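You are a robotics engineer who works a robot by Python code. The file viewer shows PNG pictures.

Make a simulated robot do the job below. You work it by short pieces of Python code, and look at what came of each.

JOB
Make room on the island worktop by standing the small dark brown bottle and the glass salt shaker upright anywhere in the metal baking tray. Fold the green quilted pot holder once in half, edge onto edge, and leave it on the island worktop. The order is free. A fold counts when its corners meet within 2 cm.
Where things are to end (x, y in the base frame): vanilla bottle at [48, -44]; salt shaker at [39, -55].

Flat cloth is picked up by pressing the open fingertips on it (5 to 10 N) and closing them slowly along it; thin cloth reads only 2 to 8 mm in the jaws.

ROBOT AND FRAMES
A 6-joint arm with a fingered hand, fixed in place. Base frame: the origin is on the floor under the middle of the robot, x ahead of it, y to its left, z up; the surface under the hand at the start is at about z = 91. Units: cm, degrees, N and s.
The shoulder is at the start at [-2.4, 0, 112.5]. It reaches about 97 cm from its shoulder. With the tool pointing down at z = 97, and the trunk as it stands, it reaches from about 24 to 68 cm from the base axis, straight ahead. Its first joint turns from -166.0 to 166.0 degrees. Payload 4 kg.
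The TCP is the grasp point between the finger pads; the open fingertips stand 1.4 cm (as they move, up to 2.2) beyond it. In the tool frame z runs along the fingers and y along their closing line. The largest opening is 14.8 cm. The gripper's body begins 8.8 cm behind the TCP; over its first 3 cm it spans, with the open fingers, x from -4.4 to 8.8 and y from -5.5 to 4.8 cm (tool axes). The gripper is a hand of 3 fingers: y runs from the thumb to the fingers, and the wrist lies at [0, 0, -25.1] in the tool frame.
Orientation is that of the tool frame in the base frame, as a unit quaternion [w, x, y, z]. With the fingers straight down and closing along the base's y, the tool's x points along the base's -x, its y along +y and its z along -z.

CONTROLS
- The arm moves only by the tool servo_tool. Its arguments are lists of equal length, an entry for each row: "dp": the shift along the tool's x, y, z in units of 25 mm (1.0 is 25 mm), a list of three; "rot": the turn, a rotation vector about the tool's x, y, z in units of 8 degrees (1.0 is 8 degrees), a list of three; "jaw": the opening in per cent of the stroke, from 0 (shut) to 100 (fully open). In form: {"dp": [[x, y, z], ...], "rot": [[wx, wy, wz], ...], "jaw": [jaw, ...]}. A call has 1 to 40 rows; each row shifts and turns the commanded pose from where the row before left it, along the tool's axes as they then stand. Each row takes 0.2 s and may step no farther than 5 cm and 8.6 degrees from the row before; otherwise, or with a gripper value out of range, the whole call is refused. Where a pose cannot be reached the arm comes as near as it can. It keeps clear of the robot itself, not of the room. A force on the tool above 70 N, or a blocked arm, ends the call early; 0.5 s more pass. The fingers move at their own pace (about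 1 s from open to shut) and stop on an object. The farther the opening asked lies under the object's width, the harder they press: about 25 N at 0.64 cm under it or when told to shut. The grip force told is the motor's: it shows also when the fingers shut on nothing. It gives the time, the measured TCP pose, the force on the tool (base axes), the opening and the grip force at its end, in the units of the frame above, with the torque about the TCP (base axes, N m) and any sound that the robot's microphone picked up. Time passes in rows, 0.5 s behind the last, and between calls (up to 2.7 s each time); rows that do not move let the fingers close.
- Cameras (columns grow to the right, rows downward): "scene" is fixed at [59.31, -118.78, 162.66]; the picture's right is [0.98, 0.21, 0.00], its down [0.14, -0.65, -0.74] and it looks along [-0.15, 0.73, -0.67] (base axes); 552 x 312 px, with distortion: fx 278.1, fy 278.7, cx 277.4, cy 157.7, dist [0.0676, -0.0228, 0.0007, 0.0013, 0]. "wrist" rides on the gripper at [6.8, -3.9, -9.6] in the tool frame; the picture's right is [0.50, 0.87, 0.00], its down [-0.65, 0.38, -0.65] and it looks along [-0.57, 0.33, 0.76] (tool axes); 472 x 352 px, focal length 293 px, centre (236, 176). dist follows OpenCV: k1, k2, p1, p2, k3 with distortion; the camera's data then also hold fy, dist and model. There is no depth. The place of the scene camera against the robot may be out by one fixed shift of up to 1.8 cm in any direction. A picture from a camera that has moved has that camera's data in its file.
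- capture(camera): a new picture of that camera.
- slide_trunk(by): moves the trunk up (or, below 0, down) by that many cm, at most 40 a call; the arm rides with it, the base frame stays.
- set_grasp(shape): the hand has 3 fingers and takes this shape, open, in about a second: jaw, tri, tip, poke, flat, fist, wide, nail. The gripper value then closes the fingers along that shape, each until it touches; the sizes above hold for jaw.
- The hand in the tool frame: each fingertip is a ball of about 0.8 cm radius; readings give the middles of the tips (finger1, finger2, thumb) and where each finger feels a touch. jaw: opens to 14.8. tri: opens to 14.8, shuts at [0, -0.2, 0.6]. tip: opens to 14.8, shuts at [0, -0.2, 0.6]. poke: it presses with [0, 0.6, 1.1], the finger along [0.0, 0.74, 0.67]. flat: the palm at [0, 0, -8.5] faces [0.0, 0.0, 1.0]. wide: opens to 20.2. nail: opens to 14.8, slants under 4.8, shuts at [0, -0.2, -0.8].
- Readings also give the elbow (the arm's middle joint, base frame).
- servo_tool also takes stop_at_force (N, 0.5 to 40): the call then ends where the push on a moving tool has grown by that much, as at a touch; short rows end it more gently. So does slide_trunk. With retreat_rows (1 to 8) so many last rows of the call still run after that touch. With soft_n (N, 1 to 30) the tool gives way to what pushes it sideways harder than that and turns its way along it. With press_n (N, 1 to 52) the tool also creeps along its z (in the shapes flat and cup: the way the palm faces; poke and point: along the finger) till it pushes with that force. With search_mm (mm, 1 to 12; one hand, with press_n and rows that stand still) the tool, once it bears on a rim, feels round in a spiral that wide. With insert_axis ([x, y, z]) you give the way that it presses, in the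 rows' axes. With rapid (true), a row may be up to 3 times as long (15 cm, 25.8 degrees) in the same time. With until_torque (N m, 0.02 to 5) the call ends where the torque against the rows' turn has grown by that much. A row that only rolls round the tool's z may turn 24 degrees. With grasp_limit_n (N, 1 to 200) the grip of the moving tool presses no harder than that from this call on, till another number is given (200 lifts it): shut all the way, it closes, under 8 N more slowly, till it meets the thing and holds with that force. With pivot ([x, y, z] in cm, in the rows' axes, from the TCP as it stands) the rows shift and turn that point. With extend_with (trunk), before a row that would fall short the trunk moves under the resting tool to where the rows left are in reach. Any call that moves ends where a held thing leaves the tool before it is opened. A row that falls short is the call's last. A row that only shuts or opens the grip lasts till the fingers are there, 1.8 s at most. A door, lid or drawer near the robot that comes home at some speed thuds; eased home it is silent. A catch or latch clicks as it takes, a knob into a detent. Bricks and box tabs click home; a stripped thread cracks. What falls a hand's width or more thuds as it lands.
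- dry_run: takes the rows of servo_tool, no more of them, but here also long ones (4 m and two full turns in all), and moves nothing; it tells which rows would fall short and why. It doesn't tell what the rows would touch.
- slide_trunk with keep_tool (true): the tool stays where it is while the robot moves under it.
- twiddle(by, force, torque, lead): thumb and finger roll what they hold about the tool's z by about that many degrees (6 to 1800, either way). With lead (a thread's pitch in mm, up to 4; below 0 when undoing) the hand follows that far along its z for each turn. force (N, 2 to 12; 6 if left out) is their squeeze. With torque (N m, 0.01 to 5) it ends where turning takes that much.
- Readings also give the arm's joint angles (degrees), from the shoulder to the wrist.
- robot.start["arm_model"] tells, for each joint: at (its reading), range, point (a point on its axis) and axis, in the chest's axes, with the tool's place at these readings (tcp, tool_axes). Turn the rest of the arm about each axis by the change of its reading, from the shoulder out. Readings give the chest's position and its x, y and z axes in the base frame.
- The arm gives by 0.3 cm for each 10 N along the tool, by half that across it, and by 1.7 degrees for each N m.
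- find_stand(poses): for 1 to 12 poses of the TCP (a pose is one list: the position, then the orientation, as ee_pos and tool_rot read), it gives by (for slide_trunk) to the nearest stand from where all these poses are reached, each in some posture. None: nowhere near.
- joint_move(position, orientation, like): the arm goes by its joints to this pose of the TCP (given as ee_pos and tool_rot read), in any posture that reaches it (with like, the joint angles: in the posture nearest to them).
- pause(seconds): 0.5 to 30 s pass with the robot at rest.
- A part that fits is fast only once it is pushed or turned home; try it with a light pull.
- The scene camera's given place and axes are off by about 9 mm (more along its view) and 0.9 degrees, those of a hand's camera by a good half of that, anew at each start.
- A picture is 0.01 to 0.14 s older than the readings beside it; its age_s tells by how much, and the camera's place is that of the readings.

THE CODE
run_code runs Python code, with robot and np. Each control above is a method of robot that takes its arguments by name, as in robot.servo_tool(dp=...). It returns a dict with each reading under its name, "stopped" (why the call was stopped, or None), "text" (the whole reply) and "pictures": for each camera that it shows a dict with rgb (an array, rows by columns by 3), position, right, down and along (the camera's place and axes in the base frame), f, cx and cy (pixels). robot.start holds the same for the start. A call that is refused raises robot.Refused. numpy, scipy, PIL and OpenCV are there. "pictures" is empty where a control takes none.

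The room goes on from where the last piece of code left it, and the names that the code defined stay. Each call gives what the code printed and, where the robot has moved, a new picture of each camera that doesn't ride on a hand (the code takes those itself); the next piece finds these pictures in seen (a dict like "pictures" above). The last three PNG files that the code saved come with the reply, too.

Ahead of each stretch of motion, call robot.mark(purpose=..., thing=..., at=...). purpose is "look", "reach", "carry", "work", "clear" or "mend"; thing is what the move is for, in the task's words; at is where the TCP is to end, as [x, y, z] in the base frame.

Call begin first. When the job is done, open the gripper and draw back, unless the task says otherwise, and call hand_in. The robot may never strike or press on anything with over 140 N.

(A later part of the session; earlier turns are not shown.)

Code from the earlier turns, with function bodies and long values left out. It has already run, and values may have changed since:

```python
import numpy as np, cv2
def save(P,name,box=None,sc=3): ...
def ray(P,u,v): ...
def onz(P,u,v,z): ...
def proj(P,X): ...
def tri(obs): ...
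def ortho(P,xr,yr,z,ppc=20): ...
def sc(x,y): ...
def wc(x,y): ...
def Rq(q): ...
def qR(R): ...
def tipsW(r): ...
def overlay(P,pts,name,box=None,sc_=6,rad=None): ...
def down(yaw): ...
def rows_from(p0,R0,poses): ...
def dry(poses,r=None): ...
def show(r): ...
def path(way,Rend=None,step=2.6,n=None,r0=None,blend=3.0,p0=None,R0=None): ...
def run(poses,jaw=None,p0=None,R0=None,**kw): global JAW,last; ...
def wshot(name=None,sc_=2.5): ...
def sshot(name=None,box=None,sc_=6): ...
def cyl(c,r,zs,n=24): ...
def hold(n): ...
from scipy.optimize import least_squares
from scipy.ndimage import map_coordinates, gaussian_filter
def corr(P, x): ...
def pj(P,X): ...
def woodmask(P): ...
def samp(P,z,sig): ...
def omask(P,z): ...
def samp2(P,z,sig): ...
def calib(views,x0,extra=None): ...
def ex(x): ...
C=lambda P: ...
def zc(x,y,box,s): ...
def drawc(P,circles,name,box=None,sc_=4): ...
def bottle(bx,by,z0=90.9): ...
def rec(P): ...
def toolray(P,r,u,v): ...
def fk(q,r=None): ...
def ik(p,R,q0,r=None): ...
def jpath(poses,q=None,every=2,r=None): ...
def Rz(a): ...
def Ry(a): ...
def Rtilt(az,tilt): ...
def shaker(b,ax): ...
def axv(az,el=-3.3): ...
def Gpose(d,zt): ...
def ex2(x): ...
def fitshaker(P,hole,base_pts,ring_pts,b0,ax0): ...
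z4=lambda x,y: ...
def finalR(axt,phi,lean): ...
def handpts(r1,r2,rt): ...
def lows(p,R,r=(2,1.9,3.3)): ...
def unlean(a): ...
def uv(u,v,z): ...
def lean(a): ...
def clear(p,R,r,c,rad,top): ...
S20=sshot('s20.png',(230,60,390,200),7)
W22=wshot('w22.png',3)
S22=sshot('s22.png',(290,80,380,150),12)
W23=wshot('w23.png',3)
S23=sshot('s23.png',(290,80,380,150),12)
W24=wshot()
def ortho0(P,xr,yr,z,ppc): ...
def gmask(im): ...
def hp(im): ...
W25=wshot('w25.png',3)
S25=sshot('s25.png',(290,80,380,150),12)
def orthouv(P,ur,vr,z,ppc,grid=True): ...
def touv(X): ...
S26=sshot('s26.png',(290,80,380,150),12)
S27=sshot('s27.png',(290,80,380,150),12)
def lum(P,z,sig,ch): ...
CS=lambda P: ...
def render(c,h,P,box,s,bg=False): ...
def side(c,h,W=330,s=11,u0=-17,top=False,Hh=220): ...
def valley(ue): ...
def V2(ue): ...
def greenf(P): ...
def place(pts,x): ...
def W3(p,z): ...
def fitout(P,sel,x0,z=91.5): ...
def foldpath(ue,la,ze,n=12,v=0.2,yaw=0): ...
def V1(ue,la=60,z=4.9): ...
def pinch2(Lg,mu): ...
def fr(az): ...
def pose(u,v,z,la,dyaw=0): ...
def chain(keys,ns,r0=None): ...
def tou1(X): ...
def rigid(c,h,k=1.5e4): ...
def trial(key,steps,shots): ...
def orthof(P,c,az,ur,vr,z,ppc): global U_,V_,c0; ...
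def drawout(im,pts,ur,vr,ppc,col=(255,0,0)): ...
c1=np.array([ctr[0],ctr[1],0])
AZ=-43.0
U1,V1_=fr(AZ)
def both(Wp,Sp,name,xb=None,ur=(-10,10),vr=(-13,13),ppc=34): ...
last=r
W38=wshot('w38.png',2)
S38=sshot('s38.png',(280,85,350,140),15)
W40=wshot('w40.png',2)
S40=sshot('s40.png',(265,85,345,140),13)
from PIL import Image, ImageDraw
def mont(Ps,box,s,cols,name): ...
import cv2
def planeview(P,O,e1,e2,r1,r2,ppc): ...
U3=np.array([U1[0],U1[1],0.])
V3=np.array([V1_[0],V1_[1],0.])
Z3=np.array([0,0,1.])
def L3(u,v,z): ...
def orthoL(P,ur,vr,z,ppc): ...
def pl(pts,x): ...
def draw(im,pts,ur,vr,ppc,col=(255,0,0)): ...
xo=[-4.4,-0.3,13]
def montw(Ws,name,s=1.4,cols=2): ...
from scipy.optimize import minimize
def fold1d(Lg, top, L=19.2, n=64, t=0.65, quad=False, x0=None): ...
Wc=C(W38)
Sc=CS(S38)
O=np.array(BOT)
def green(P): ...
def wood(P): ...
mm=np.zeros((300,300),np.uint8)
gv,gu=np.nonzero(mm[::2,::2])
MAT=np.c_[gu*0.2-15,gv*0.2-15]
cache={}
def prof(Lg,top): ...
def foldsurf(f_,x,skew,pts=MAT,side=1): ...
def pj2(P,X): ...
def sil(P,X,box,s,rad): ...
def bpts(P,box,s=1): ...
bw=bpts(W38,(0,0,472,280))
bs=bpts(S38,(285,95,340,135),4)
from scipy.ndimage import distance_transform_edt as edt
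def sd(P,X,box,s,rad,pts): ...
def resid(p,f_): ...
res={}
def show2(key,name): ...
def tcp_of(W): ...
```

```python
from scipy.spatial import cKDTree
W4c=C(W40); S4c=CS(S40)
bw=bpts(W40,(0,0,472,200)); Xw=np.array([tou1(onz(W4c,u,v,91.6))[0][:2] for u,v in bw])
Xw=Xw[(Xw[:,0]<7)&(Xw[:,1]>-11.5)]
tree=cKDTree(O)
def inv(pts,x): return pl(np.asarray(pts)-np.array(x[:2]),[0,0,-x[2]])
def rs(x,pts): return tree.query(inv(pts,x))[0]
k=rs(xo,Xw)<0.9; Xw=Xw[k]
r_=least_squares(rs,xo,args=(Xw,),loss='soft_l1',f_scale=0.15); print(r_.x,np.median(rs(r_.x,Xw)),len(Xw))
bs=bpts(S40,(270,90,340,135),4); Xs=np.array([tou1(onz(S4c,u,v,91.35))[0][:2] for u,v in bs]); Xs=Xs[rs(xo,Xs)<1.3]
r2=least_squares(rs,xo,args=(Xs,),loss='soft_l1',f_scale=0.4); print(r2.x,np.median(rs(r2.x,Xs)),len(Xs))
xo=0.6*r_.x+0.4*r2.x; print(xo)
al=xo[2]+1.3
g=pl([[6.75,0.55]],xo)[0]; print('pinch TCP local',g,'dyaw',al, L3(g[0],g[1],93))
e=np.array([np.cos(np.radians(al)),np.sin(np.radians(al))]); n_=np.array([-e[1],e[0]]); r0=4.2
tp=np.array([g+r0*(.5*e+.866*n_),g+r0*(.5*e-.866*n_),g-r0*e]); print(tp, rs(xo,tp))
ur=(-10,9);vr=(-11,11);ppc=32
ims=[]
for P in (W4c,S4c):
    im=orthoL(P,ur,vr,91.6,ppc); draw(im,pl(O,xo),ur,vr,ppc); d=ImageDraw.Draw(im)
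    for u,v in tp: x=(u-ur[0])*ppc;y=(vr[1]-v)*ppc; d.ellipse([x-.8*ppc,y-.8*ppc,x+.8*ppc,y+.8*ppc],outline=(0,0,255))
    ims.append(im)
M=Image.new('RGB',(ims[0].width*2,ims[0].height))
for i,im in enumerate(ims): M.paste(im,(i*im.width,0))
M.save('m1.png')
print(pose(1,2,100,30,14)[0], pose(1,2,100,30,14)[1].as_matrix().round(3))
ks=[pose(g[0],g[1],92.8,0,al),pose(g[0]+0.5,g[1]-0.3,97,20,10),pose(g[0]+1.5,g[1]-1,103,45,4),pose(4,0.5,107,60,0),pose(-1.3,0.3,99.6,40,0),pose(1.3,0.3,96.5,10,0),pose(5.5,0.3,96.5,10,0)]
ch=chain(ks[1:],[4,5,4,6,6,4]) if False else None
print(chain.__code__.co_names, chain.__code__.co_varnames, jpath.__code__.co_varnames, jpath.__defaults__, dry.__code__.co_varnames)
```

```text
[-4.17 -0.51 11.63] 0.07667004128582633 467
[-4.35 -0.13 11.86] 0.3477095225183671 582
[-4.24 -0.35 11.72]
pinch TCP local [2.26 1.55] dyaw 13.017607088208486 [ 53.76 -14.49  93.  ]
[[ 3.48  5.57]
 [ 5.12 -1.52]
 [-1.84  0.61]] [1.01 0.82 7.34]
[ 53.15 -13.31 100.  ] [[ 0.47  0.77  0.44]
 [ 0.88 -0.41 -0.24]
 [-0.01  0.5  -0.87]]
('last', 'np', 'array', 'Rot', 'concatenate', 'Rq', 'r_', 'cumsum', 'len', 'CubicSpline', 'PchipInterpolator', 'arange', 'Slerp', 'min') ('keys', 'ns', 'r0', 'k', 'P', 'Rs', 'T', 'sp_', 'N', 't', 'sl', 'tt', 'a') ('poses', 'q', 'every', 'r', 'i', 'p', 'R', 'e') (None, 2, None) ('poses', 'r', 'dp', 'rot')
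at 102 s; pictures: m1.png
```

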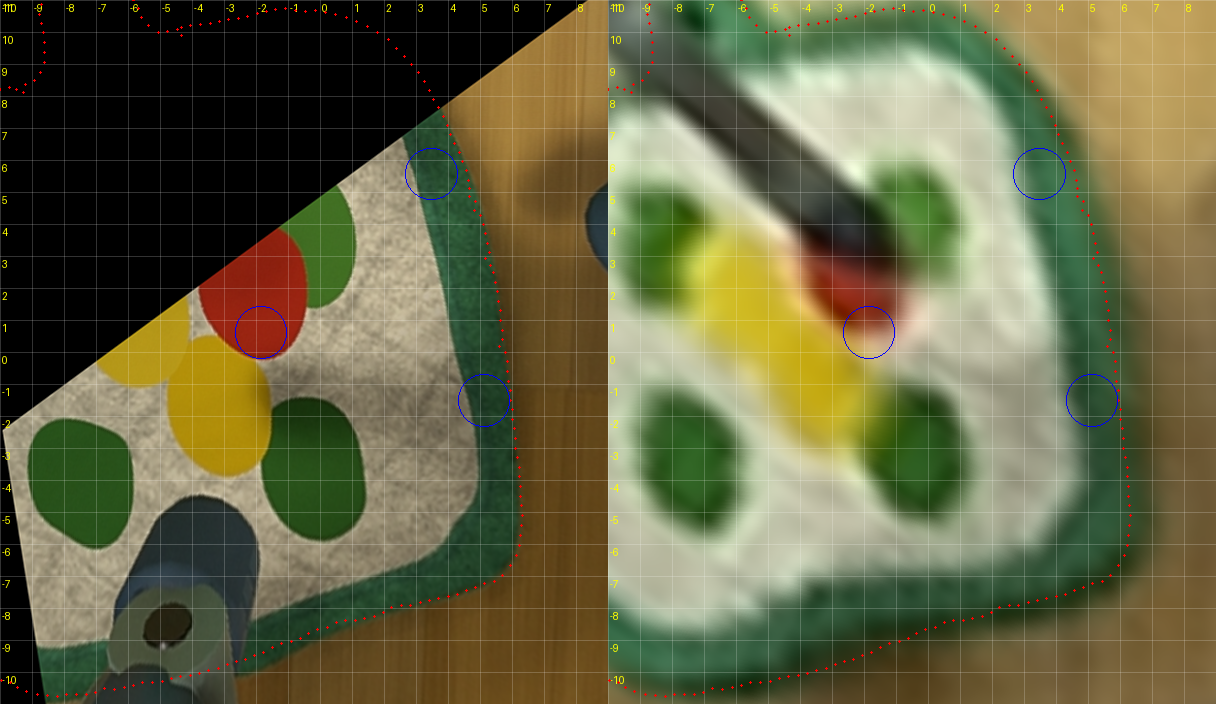

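```python
old=(c1.copy(),AZ,U1.copy(),V1_.copy())
cc=L3(xo[0],xo[1],0); c1=np.array([cc[0],cc[1],0.]); AZ=-43+al
U1=np.array([np.cos(np.radians(AZ)),np.sin(np.radians(AZ)),0]); V1_=np.array([-U1[1],U1[0],0]); U3=U1.copy(); V3=V1_.copy()
xo=np.array([0,0,-1.3]); print(c1,AZ,pose(6.76,0.4,93,0,0)[0],pose(6.76,0.4,93,0,0)[1].as_matrix().round(3), tou1(last['ee_pos']))
def lerp(keys,ns):
    out=[]
    for a,b,n in zip(keys[:-1],keys[1:],ns):
        for i in range(1,n+1): out.append(np.array(a)+(np.array(b)-np.array(a))*i/n)
    return out
for dy in (0,-7,-13):
    keys=[(6.76,0.4,92.8,0,0),(7,0.4,97,15,dy*.5),(7.3,0.4,103,42,dy),(7.5,0.4,106,60,dy),(2.2,0.4,99.6,40,dy),(4.7,0.4,96.7,10,dy),(9,0.4,96.7,10,dy)]
    ps=[pose(*k) for k in lerp(keys,[4,5,3,6,6,3])]
    print('dy',dy); jpath(ps,every=2)
```

```text
[ 47.71 -11.46   0.  ] -29.982392911791514 [ 53.76 -14.49  93.  ] [[ 0.48  0.88  0.  ]
 [ 0.88 -0.48  0.  ]
 [ 0.    0.   -1.  ]] [[ 7.04 -1.15 99.9 ]]
dy 0
0 [ 53.8 -14.5  93.8] [14. 34. 89.  1. 46. 14.] 0.0
2 [ 53.9 -14.6  96. ] [13. 29. 95. -2. 38. 18.] 0.0
4 [ 54.  -14.6  98.2] [ 12.  23. 103. -10.  27.  25.] 0.0
6 [ 54.1 -14.7 100.6] [ 11.  18. 111. -33.  16.  49.] 0.0
8 [ 54.2 -14.8 103. ] [  9.  15. 118. -91.  13. 107.] 0.0
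10 [ 54.3 -14.8 105. ] [   7.   13.  125. -133.   25.  149.] 0.0
12 [ 53.6 -14.4 104.9] [   6.   13.  128. -138.   29.  155.] 0.0
14 [ 52.1 -13.5 102.8] [   6.   13.  128. -130.   23.  148.] 0.0
16 [ 50.6 -12.7 100.7] [   6.   13.  127. -119.   18.  137.] 0.0
18 [ 50.2 -12.4  99.1] [  8.  15. 123. -80.  12.  98.] 0.0
20 [ 50.9 -12.8  98.2] [ 10.  18. 114. -24.  18.  40.] 0.0
22 [ 51.6 -13.3  97.2] [ 12.  23. 104.  -6.  31.  22.] 0.0
24 [ 53.2 -14.2  96.7] [13. 28. 96. -2. 40. 17.] 0.0
26 [ 55.7 -15.6  96.7] [14. 31. 89. -1. 43. 16.] 0.0
dy -7
0 [ 53.8 -14.5  93.8] [14. 34. 89.  1. 46. 15.] 0.0
2 [ 53.9 -14.6  96. ] [13. 29. 95. -3. 38. 21.] 0.0
4 [ 54.  -14.6  98.2] [ 12.  24. 103. -13.  28.  33.] 0.0
6 [ 54.1 -14.7 100.6] [  9.  19. 110. -40.  20.  61.] 0.0
8 [ 54.2 -14.8 103. ] [  6.  16. 116. -82.  20. 105.] 0.0
10 [ 54.3 -14.8 105. ] [   4.   15.  123. -116.   29.  140.] 0.0
12 [ 53.6 -14.4 104.9] [   3.   15.  125. -121.   33.  146.] 0.0
14 [ 52.1 -13.5 102.8] [   3.   14.  126. -114.   28.  139.] 0.0
16 [ 50.6 -12.7 100.7] [   3.   14.  125. -103.   23.  129.] 0.0
18 [ 50.2 -12.4  99.1] [  5.  15. 121. -75.  18. 100.] 0.0
20 [ 50.9 -12.8  98.2] [  8.  19. 113. -31.  21.  55.] 0.0
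22 [ 51.6 -13.3  97.2] [ 11.  23. 104.  -9.  32.  33.] 0.0
24 [ 53.2 -14.2  96.7] [13. 28. 95. -4. 40. 26.] 0.0
26 [ 55.7 -15.6  96.7] [14. 31. 89. -3. 43. 25.] 0.0
dy -13
0 [ 53.8 -14.5  93.8] [14. 34. 89.  1. 46. 16.] 0.0
2 [ 53.9 -14.6  96. ] [13. 29. 95. -4. 38. 24.] 0.0
4 [ 54.  -14.6  98.2] [ 11.  24. 102. -16.  29.  39.] 0.0
6 [ 54.1 -14.7 100.6] [  8.  19. 109. -43.  23.  69.] 0.0
8 [ 54.2 -14.8 103. ] [  4.  17. 114. -76.  25. 105.] 0.0
10 [ 54.3 -14.8 105. ] [   1.   16.  120. -105.   34.  134.] 0.0
12 [ 53.6 -14.4 104.9] [   0.   16.  123. -110.   37.  141.] 0.0
14 [ 52.1 -13.5 102.8] [   1.   15.  123. -102.   32.  134.] 0.0
16 [ 50.6 -12.7 100.7] [  1.  15. 123. -93.  27. 125.] 0.0
18 [ 50.2 -12.4  99.1] [  4.  16. 120. -70.  22. 102.] 0.0
20 [ 50.9 -12.8  98.2] [  7.  19. 112. -34.  25.  64.] 0.0
22 [ 51.6 -13.3  97.2] [ 10.  24. 103. -12.  34.  41.] 0.0
24 [ 53.2 -14.2  96.7] [12. 28. 95. -5. 41. 34.] 0.0
26 [ 55.7 -15.6  96.7] [13. 32. 88. -5. 44. 32.] 0.0
at 102 s; pictures: none, as the robot has not moved
```

```python
tg=pose(6.76,0.4,93.15,0,0)
robot.mark(purpose='mend',thing='green quilted pot holder',at=[float(round(x,1)) for x in tg[0]])
ks=[(7.0,-0.75,98.7,0,-4.5),(6.9,-0.2,97.1,0,-2.5),(6.8,0.2,95.6,0,-0.8),(6.76,0.4,94.4,0,0),(6.76,0.4,93.6,0,0),(6.76,0.4,93.15,0,0)]
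r=run([pose(*k) for k in ks],jaw=[56,50,46,46,46,46])
print([np.round(tou1(t),2) for t in tipsW(last)])
W41=wshot('w41.png',2); S41=sshot('s41.png',(265,85,345,140),13)
```

```text
{'stopped': None, 'time_s': 104.0, 'ee_pos': [53.69, -14.52, 93.18], 'tool_rot': [0.0, 0.862, 0.507, 0.002], 'ft_force': [0.3, 0.3, 0.0], 'torque': [-0.02, -0.01, 0.02], 'finger_gap': 6.79, 'grasp_force': 0.2, 'fingertips': [[3.55, 2.01, 0.64], [-3.65, 2.13, 0.61], [0.14, -4.24, 0.57]]}
{"joints allow a turn about the tool's z of": [160.0, -180.0]}
[array([[ 8.67,  3.92, 92.56]]), array([[ 8.9 , -3.28, 92.56]]), array([[ 2.47,  0.41, 92.6 ]])]
at 104 s; pictures: scene, w41.png, s41.png
```

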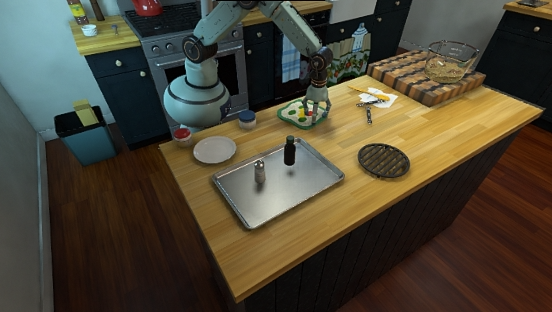

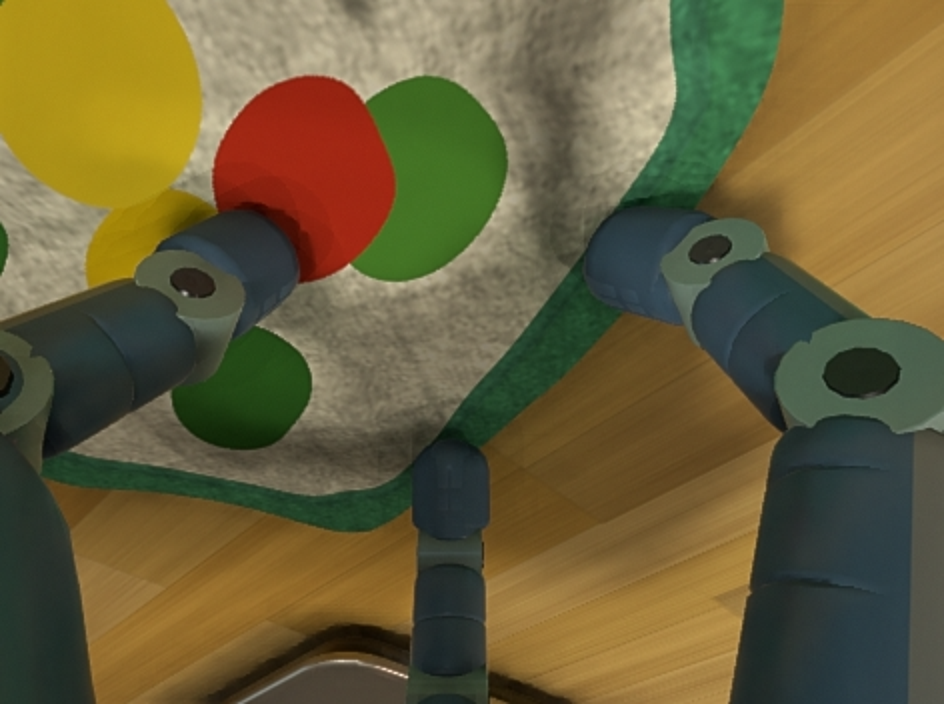

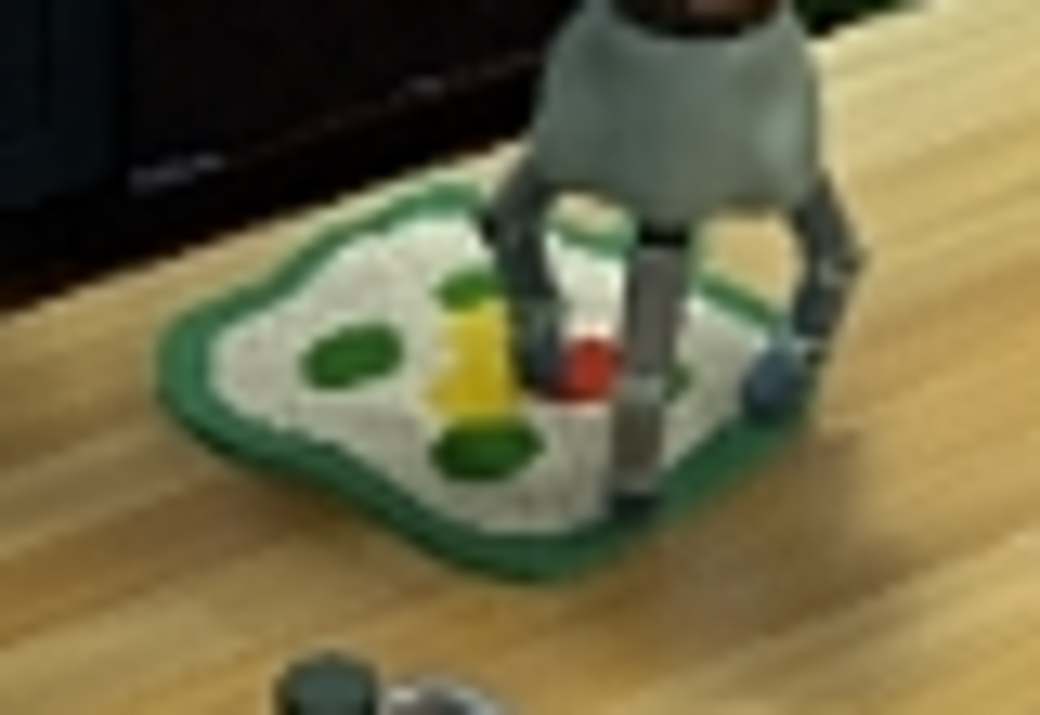

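```python
ur=(-4,12);vr=(-11,9);ppc=30
def raw(P,z,ur,vr,ppc):
    a=np.arange(ur[0],ur[1],1/ppc); b=np.arange(vr[1],vr[0],-1/ppc); A,B=np.meshgrid(a,b)
    X=L3(0,0,z)+A[...,None]*U3+B[...,None]*V3; q=pj2(P,X.reshape(-1,3))
    return cv2.remap(P['rgb'],q[:,0].reshape(A.shape).astype(np.float32),q[:,1].reshape(A.shape).astype(np.float32),cv2.INTER_LINEAR).astype(float)
Wa,Wb=C(W40),C(W41)
ims=[]
for P in (Wa,Wb):
    im=orthoL(P,ur,vr,91.7,ppc); draw(im,pl(O,xo),ur,vr,ppc); d=ImageDraw.Draw(im)
    for t in tipsW(last):
        u,v=tou1(t)[0][:2]; x=(u-ur[0])*ppc;y=(vr[1]-v)*ppc; d.ellipse([x-4,y-4,x+4,y+4],outline=(255,255,255))
    ims.append(im)
zs=np.arange(91.0,93.3,0.1); cost=[]
for z in zs:
    a=raw(Wa,z,ur,vr,15); b=raw(Wb,z,ur,vr,15)
    fa=np.log(a+20); fb=np.log(b+20); fa-=gaussian_filter(fa,(5,5,0)); fb-=gaussian_filter(fb,(5,5,0)); fa=gaussian_filter(fa,(1,1,0)); fb=gaussian_filter(fb,(1,1,0))
    G=lambda x:gaussian_filter(x.sum(2),8)
    cost.append(G(fa*fb)/np.sqrt(G(fa*fa)*G(fb*fb)+1e-12))
cost=np.array(cost); zb=zs[cost.argmax(0)]; cb=cost.max(0)
print('      '+' '.join('%5d'%u for u in range(-2,11)))
for v in range(5,-10,-1): print('%4d  '%v+' '.join(('%5.1f'%(zb[(vr[1]-v)*15,(u-ur[0])*15]-91) if cb[(vr[1]-v)*15,(u-ur[0])*15]>0.7 else '    .') for u in range(-2,11)))
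M=Image.new('RGB',(ims[0].width*2,ims[0].height))
for i,im in enumerate(ims): M.paste(im,(i*im.width,0))
M.save('m1.png')
```

```text
-2    -1     0     1     2     3     4     5     6     7     8     9    10
   5      .     .     .     .     .     .     .     .     .     .     .     .     .
   4      .     .     .     .     .     .     .     .     .     .     .     .     .
   3      .     .     .     .     .     .     .     .   0.3   0.3     .     .     .
   2      .     .     .     .     .     .   0.0   0.5   0.4   0.5   0.4   0.4   0.5
   1      .     .     .     .     .     .   0.4   0.7   0.6   0.7   0.4   0.4   0.5
   0      .     .     .     .     .     .   0.4   0.7     .   0.7   0.4   0.4   0.5
  -1      .     .     .     .     .     .   1.1     .     .     .   0.4   0.3   0.4
  -2    2.2     .     .     .     .   1.0   1.2     .     .     .   0.3   0.3   0.3
  -3      .     .     .     .     .     .     .     .     .     .   0.3   0.2   0.2
  -4      .     .     .     .     .     .   0.5   0.4     .     .     .     .     .
  -5      .     .     .     .   1.6     .   0.3   0.3     .     .     .     .     .
  -6      .     .     .     .     .   1.2   0.9   0.7   0.8   0.7   0.5     .     .
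  -7      .     .     .     .   1.2   1.1   0.9   0.9   0.8   0.7   0.6     .     .
  -8      .     .     .     .   1.2   1.1   0.9   0.8   0.8   0.8   0.8     .     .
  -9      .     .     .   1.3   1.2   1.0   0.9   0.8   0.9   0.9     .     .     .
at 104 s; pictures: m1.png
```

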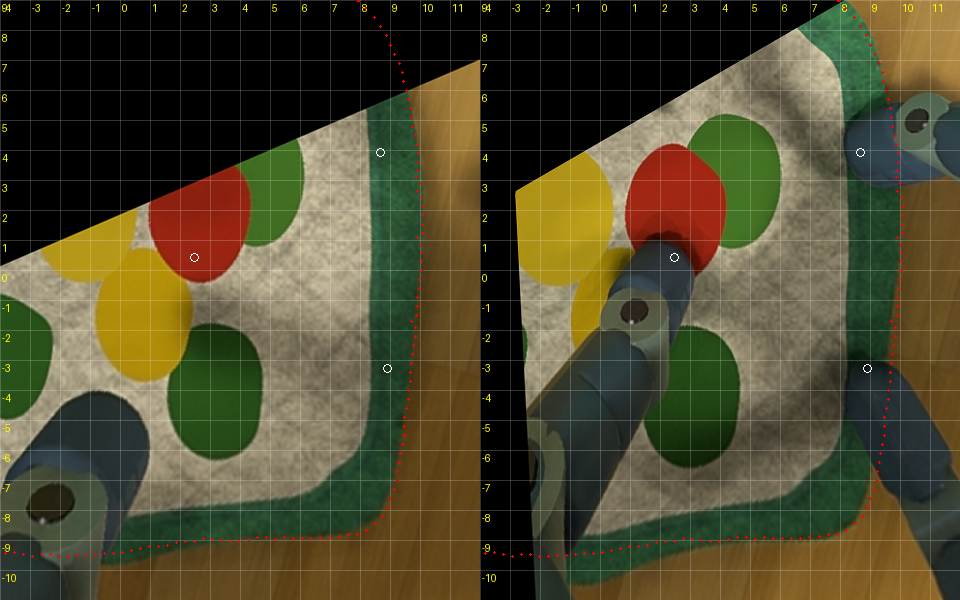

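```python
robot.mark(purpose='reach',thing='green quilted pot holder',at=[53.7,-14.5,92.8])
jw=[46]*5+list(np.linspace(43.5,21,10))
r=run(hold(len(jw)),jaw=[float(j) for j in jw],press_n=9)
print([np.round(tou1(t),2) for t in tipsW(last)])
W42=wshot('w42.png',2); S42=sshot('s42.png',(265,85,345,140),13)
```

```text
{'stopped': 'stopped in row 10: the held thing left the tool; the commanded pose is now the measured one', 'time_s': 108.2, 'ee_pos': [53.83, -14.46, 92.88], 'tool_rot': [0.0, 0.862, 0.507, 0.004], 'ft_force': [-0.3, 0.8, 8.8], 'torque': [-0.01, 0.04, -0.02], 'finger_gap': 4.65, 'grasp_force': 0.1, 'fingertips': [[2.47, 1.39, 0.4], [-2.41, 1.44, 0.39], [-0.07, -2.84, 0.35]]}
{'mean force': [-0.25, 0.03, 7.49], "joints allow a turn about the tool's z of": [160.0, -180.0], 'stopped in row 10': 'the held thing left the tool; the commanded pose is now the measured one'}
[array([[ 8.16,  2.95, 92.5 ]]), array([[ 8.29, -1.93, 92.48]]), array([[ 3.97,  0.35, 92.52]])]
at 108 s; pictures: scene, w42.png, s42.png
```

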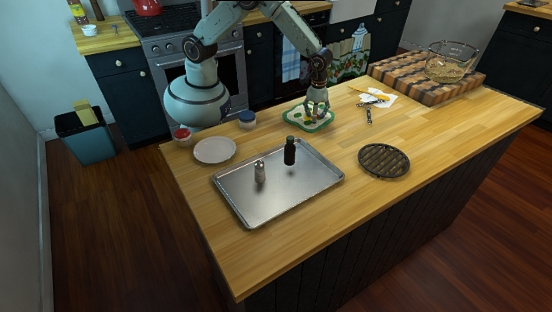

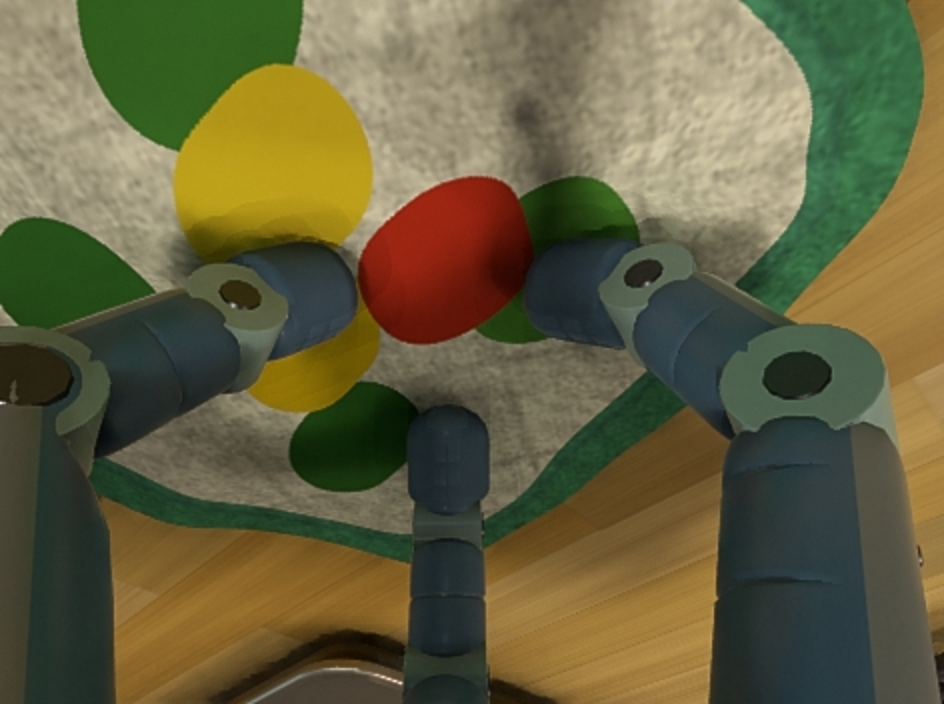

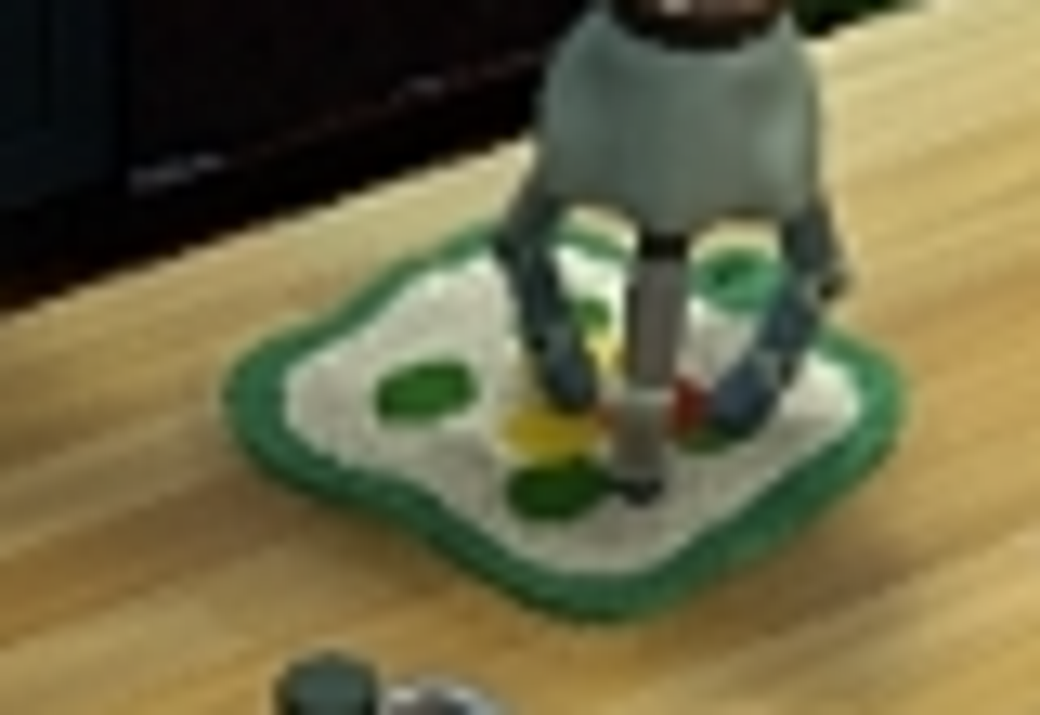

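```python
print(last['text'])
def fitflat(W,S,x0,tol=0.9):
    Wc_,Sc_=C(W),CS(S)
    bs=bpts(S,(270,90,345,140),4); Xs=np.array([tou1(onz(Sc_,u,v,91.35))[0][:2] for u,v in bs]); Xs=Xs[rs(x0,Xs)<1.8]
    r2=least_squares(rs,x0,args=(Xs,),loss='soft_l1',f_scale=0.4)
    bw=bpts(W,(0,0,472,300)); Xw=np.array([tou1(onz(Wc_,u,v,91.6))[0][:2] for u,v in bw]); Xw=Xw[rs(r2.x,Xw)<tol]
    r1=least_squares(rs,r2.x,args=(Xw,),loss='soft_l1',f_scale=0.15)
    return r1.x,r2.x
xa,xs=fitflat(W42,S42,[3.5,-0.3,-2]); print(xa,xs)
ur=(-8,16);vr=(-12,13);ppc=27
ims=[]
for P in (C(W42),CS(S42)):
    im=orthoL(P,ur,vr,91.65,ppc); draw(im,pl(O,xs),ur,vr,ppc); d=ImageDraw.Draw(im)
    for t in tipsW(last):
        u,v=tou1(t)[0][:2]; x=(u-ur[0])*ppc;y=(vr[1]-v)*ppc; d.ellipse([x-4,y-4,x+4,y+4],outline=(255,255,255))
    ims.append(im)
M=Image.new('RGB',(ims[0].width*2,ims[0].height))
for i,im in enumerate(ims): M.paste(im,(i*im.width,0))
M.save('m1.png')
montw([W22,W23,W24,W25],'m2.png')
mont([S20,S22,S23,S25,S26,S27],(285,85,365,145),6,3,'m3.png')
```

```text
time_s: 108.2
ee_pos: [53.83, -14.46, 92.88]
tool_rot: [0.0, 0.862, 0.507, 0.004]
ft_force: [-0.3, 0.8, 8.8]
mean force: [-0.25, 0.03, 7.49]
torque: [-0.01, 0.04, -0.02]
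finger_gap: 4.65
grasp_force: 0.1
shape: jaw
fingertips: [[2.47, 1.39, 0.4], [-2.41, 1.44, 0.39], [-0.07, -2.84, 0.35]]
joint angles: [14.8, 36.7, 0.0, 85.1, 2.7, 50.5, 12.7]
elbow: [25.56, -6.51, 136.81]
joints allow a turn about the tool's z of: [160.0, -180.0]
trunk travel left (down, up): [-27.5, 4.2]
chest position: [-5.5, 0.12, 113.11]
chest axes: [[0.9913, 0.0, -0.1317], [0.0, 1.0, -0.0002], [0.1317, 0.0002, 0.9913]]
stopped in row 10: the held thing left the tool; the commanded pose is now the measured one
[ 3.39  0.51 -3.6 ] [ 3.2   0.22 -1.58]
at 108 s; pictures: m1.png, m2.png, m3.png
```

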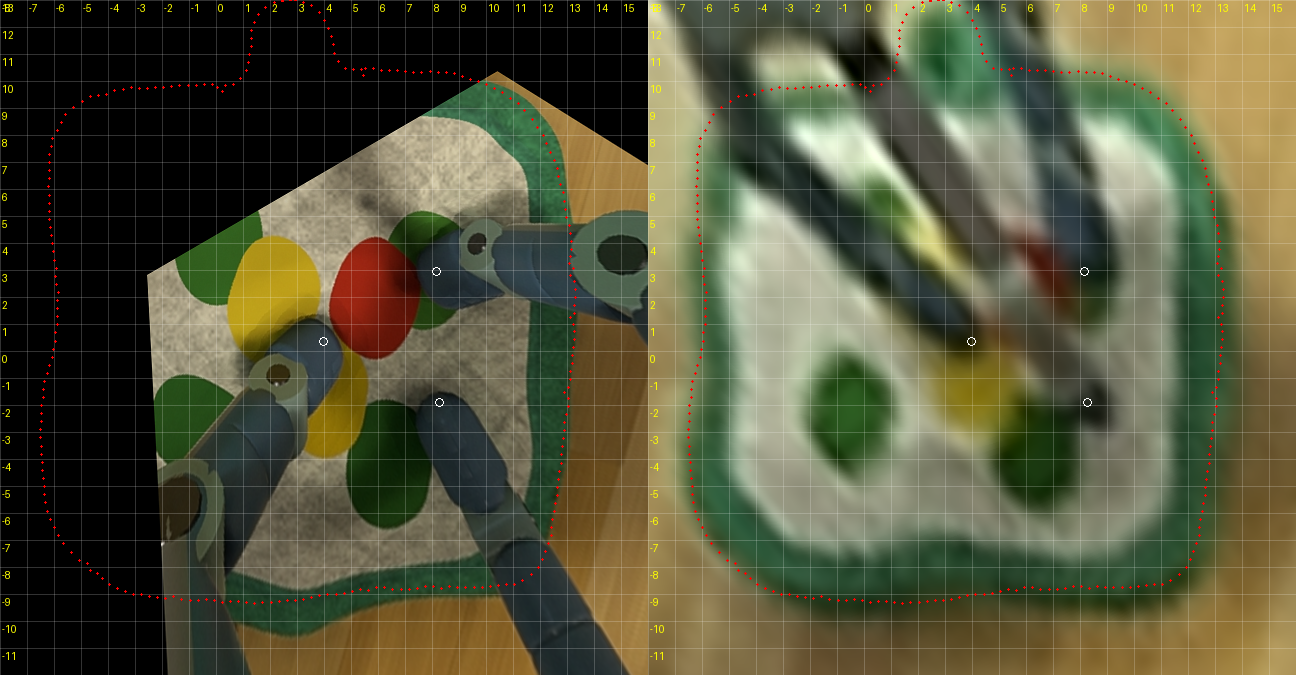

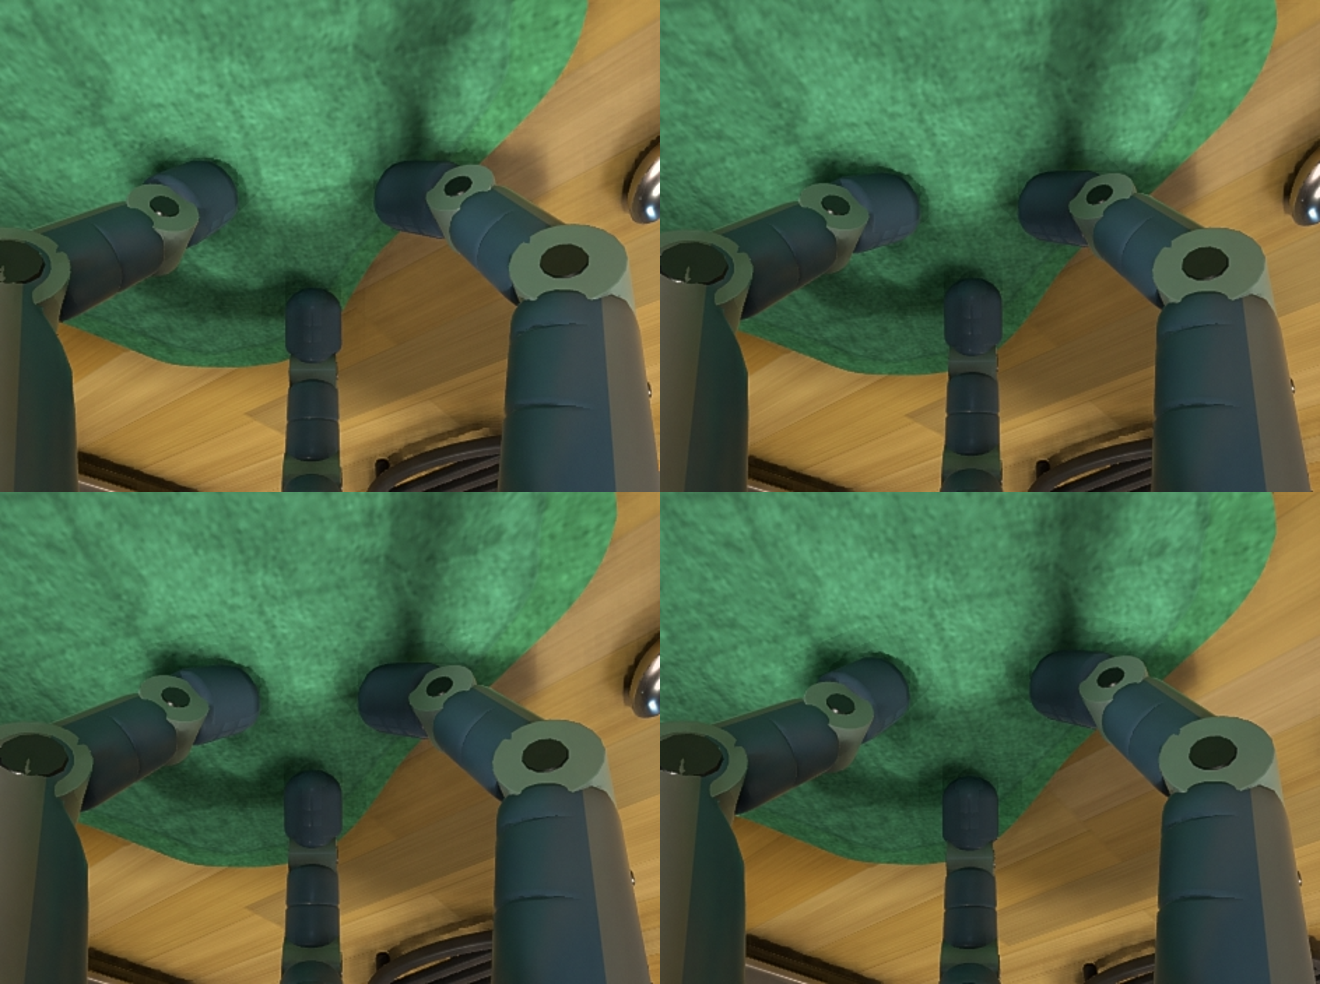

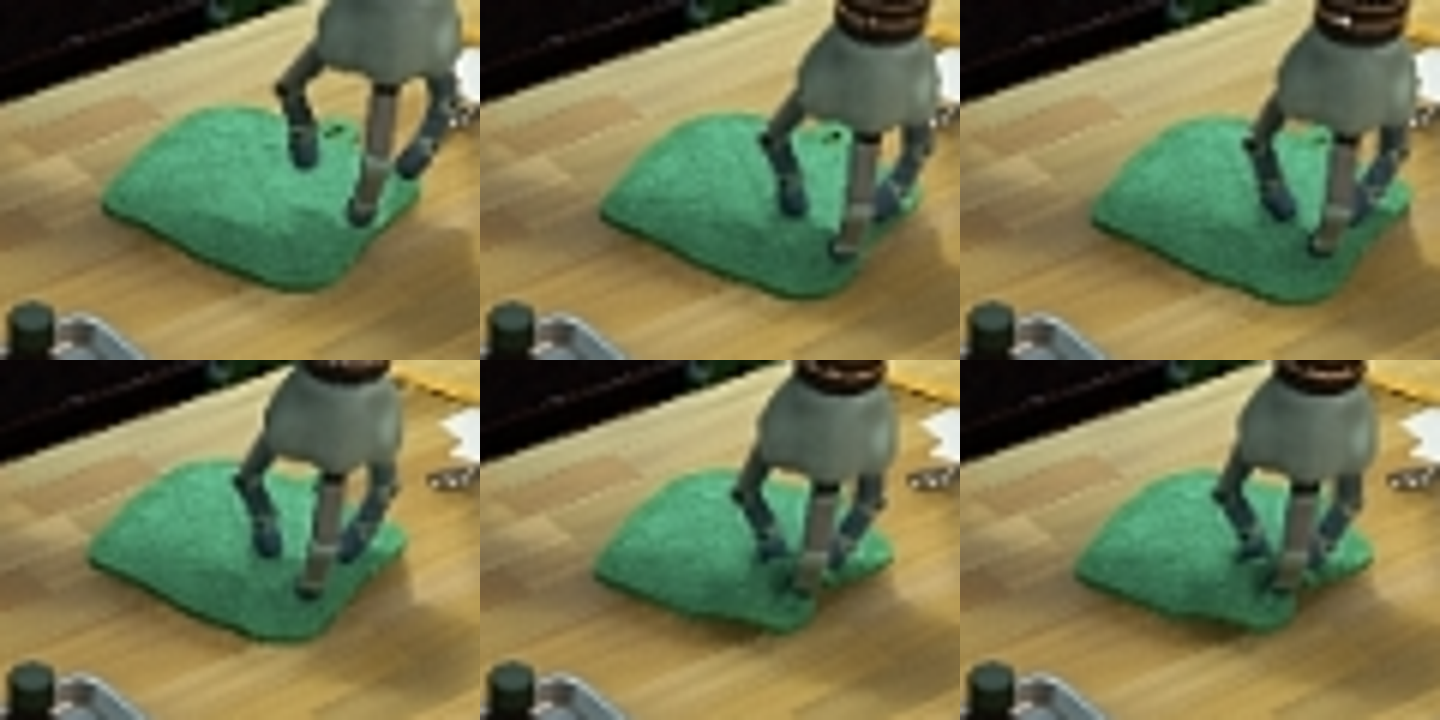

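```python
import importlib, mycloth5 as mc, time, copy
def start(Lg,tu,r0=2.7,ks=1.3e5):
    c=mc.Cloth(Lg,n=15,u0=-tu,mu=0.25); c.ks=ks; h=(0,.2,1.85,0,r0); c.attach(mc.hand(*h)[3]+[0,0,-1.2])
    P=c.W@c.x; c.pj=np.nonzero(np.hypot(P[:,0],P[:,1]-.2)<1.8)[0]
    h=mc.move(c,h,(0,.2,1.85,0,r0-0.4),0.2,push=1500); h=mc.move(c,h,(0,.2,1.85,0,1.35),0.4); mc.move(c,h,h,0.1); return c,h
def snap(c,h): return (c.x.copy(),np.array(h))
def plot(sn,name,cols=4,s=13):
    w,hh=26*s,18*s; M=Image.new('RGB',(w*cols,hh*((len(sn)+cols-1)//cols)),(255,255,255)); d=ImageDraw.Draw(M)
    for i,(x,h) in enumerate(sn):
        ox=(i%cols)*w+14*s; oy=(i//cols)*hh+17*s; X=x.reshape(15,15,3); T=lambda p:(ox+p[0]*s,oy-p[2]*s)
        d.line([(ox-14*s,oy),(ox+11*s,oy)],fill=0)
        for k in range(-14,12,2): d.line([(ox+k*s,oy),(ox+k*s,oy+4)],fill=0); d.text((ox+k*s-4,oy+3),str(k),fill=0)
        for j,col in ((0,(255,0,0)),(14,(0,0,255)),(7,(0,150,0))): d.line([T(p) for p in X[:,j]],fill=col,width=2)
        d.line([T(p) for p in X[0]],fill=(150,150,150)); d.line([T(p) for p in X[14]],fill=(150,150,150))
        sph=mc.hand(*h)[0]
        for p in sph[[0,1,2,3,12,13,14,15]]: a,b=T(p); d.ellipse([a-.8*s,b-.8*s,a+.8*s,b+.8*s],outline=(100,100,100))
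        d.text((ox-13*s,oy-16*s),str(np.round(h,1)),fill=0)
    M.save(name)
def go(c,h,keys,sn):
    for k,T in keys: h=mc.move(c,h,(k[0],.2,k[1],k[2],1.35),T); sn.append(snap(c,h))
    return h
t0=time.time(); sn=[]
cB,h=start(3.3,3.6); sn.append(snap(cB,h))
h=go(cB,h,[((0,8,30),.4),((0,13.5,60),.5),((-3,9.5,60),.4),((-4.5,7.0,45),.4),((-3.5,5.3,20),.4),((-2,4.8,0),.4),((-1,3.0,0),.3)],sn)
plot(sn,'m1.png'); print(time.time()-t0)
```

```text
9.575753450393677
at 108 s; pictures: m1.png
```

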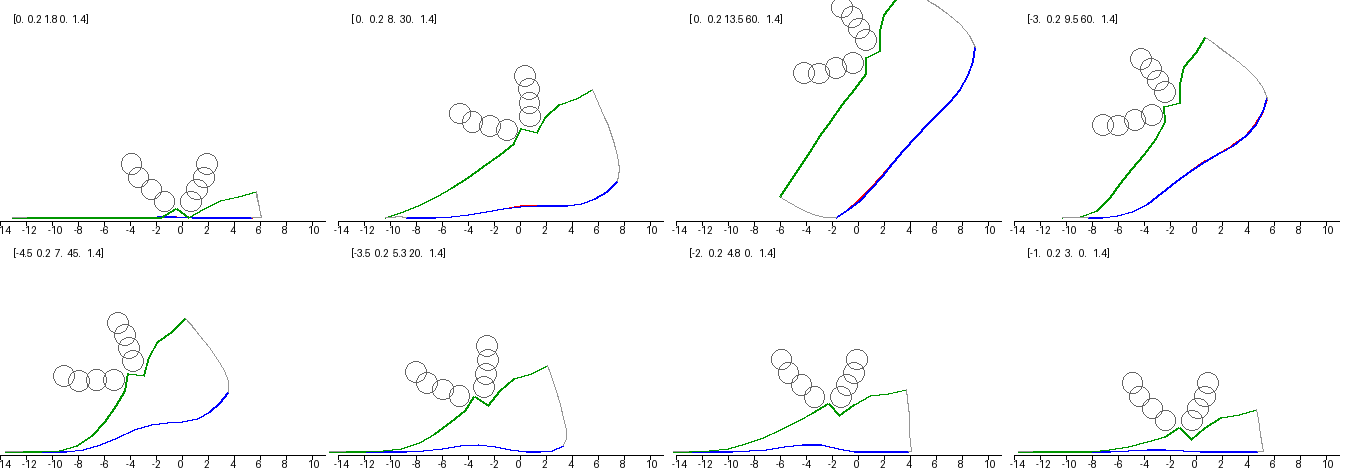

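```python
tg=pose(9.8,0.55,93.1,0,-1.5)
robot.mark(purpose='mend',thing='green quilted pot holder',at=[float(round(x,1)) for x in tg[0]])
ks=[(6.83,0.45,93.5,0,0),(7.1,0.45,94.0,0,0),(8.0,0.5,94.3,0,-0.5),(9.1,0.55,94.2,0,-1),(9.75,0.55,93.7,0,-1.5),(9.8,0.55,93.1,0,-1.5)]
r=run([pose(*k) for k in ks],jaw=[33.5,33.5,46,46,46,46])
W43=wshot('w43.png',2)
ur=(-2,16);vr=(-11,11);ppc=30
def wo(W,x,z=91.65):
    im=orthoL(C(W),ur,vr,z,ppc); draw(im,pl(O,x),ur,vr,ppc); d=ImageDraw.Draw(im)
    for t in tipsW(last):
        u,v=tou1(t)[0][:2]; x_=(u-ur[0])*ppc;y=(vr[1]-v)*ppc; d.ellipse([x_-4,y-4,x_+4,y+4],outline=(255,255,255))
    return im
i1=wo(W43,[3.1,0.2,-2.3]); print([np.round(tou1(t),2) for t in tipsW(last)])
if r['stopped'] is None:
    r=run(hold(5),jaw=46,press_n=11); print([np.round(tou1(t),2) for t in tipsW(last)])
W44=wshot('w44.png',2); i2=wo(W44,[3.1,0.2,-2.3])
M=Image.new('RGB',(i1.width*2,i1.height)); M.paste(i1,(0,0)); M.paste(i2,(i1.width,0)); M.save('m1.png')
```

```text
{'stopped': None, 'time_s': 109.9, 'ee_pos': [56.4, -15.74, 93.01], 'tool_rot': [0.0, 0.868, 0.496, -0.001], 'ft_force': [-0.6, 0.1, 7.5], 'torque': [-0.1, -0.03, -0.03], 'finger_gap': 6.88, 'grasp_force': 0.0, 'fingertips': [[3.74, 2.11, 0.63], [-3.74, 2.08, 0.62], [0.01, -4.21, 0.62]]}
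{"joints allow a turn about the tool's z of": [150.0, -180.0]}
[array([[11.82,  4.35, 92.37]]), array([[11.72, -3.13, 92.39]]), array([[ 5.46,  0.68, 92.39]])]
{'stopped': None, 'time_s': 111.3, 'ee_pos': [56.42, -15.75, 93.01], 'tool_rot': [0.001, 0.868, 0.496, 0.001], 'ft_force': [-1.0, -0.3, 10.2], 'torque': [-0.11, -0.15, 0.02], 'finger_gap': 6.89, 'grasp_force': 0.0, 'fingertips': [[3.74, 2.11, 0.63], [-3.74, 2.08, 0.62], [-0.06, -4.22, 0.47]]}
{'mean force': [-0.9, 0.27, 10.09], "joints allow a turn about the tool's z of": [150.0, -180.0]}
[array([[11.84,  4.36, 92.39]]), array([[11.74, -3.12, 92.39]]), array([[ 5.48,  0.61, 92.53]])]
at 111 s; pictures: scene, w43.png, w44.png, m1.png
```

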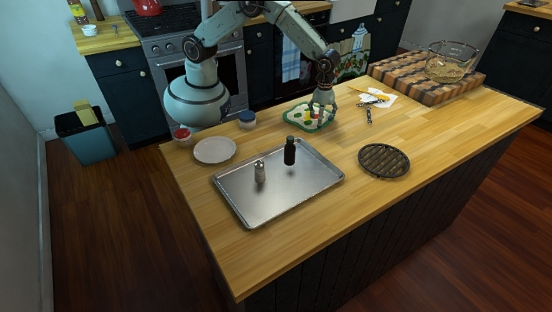

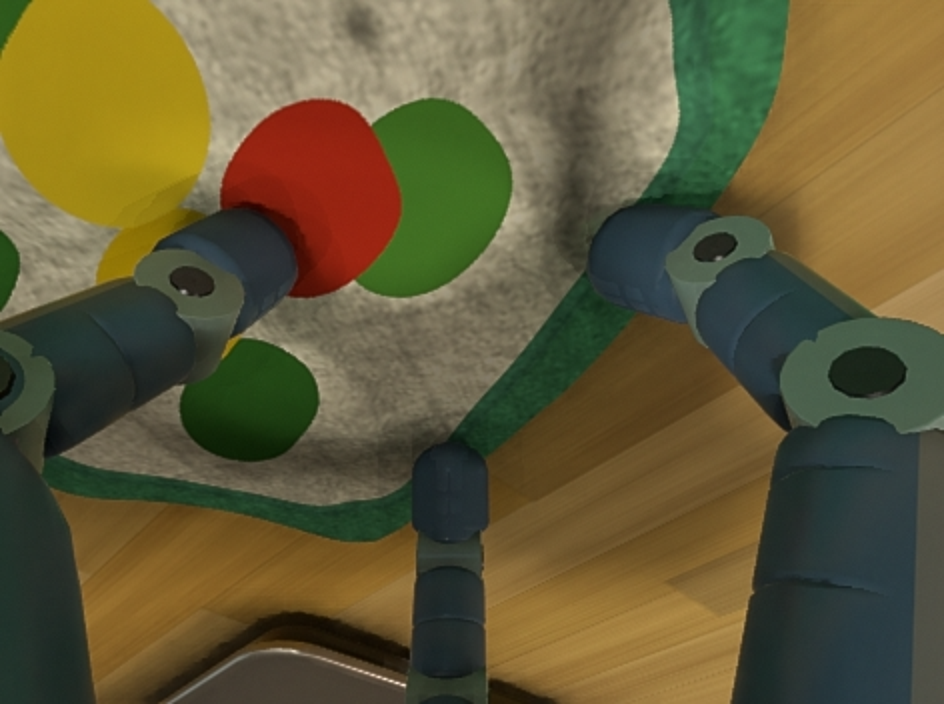

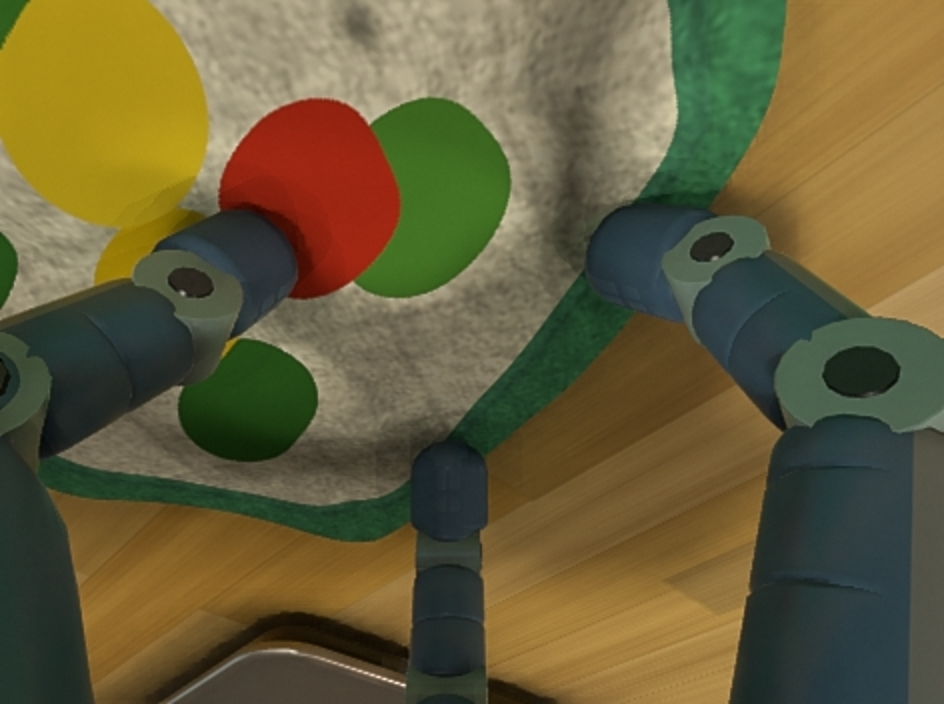

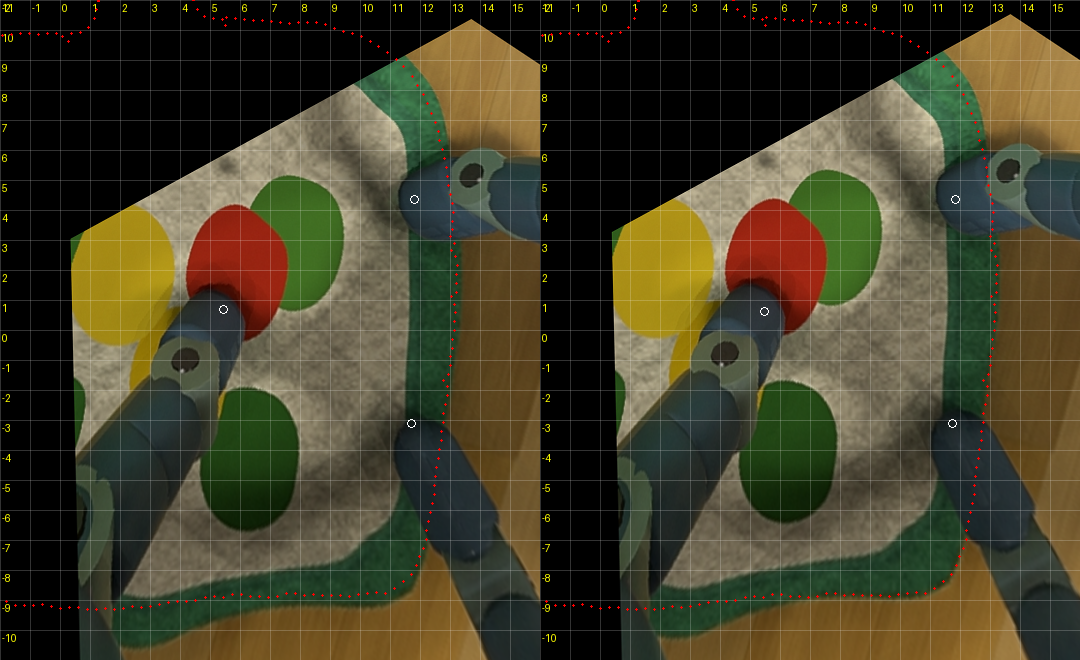

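```python
robot.mark(purpose='reach',thing='green quilted pot holder',at=[56.4,-15.8,92.8])
r=run(hold(5),jaw=[41,41,41,35,35],press_n=11); print([np.round(tou1(t),2) for t in tipsW(last)])
W45=wshot('w45.png',2); S45=sshot('s45.png',(275,85,355,140),13); wo(W45,[3.1,0.2,-2.3]).save('m1.png')
```

```text
{'stopped': None, 'time_s': 113.6, 'ee_pos': [56.41, -15.92, 92.96], 'tool_rot': [0.0, 0.869, 0.495, 0.002], 'ft_force': [0.1, 0.6, 11.6], 'torque': [0.08, -0.08, 0.0], 'finger_gap': 5.45, 'grasp_force': 12.9, 'fingertips': [[3.07, 1.74, 0.58], [-2.91, 1.46, 0.52], [0.1, -3.46, 0.64]]}
{'mean force': [0.01, 0.11, 11.07], "joints allow a turn about the tool's z of": [150.0, -180.0]}
[array([[11.55,  3.53, 92.39]]), array([[11.2 , -2.44, 92.43]]), array([[ 6.31,  0.63, 92.31]])]
at 114 s; pictures: scene, w45.png, s45.png, m1.png
```

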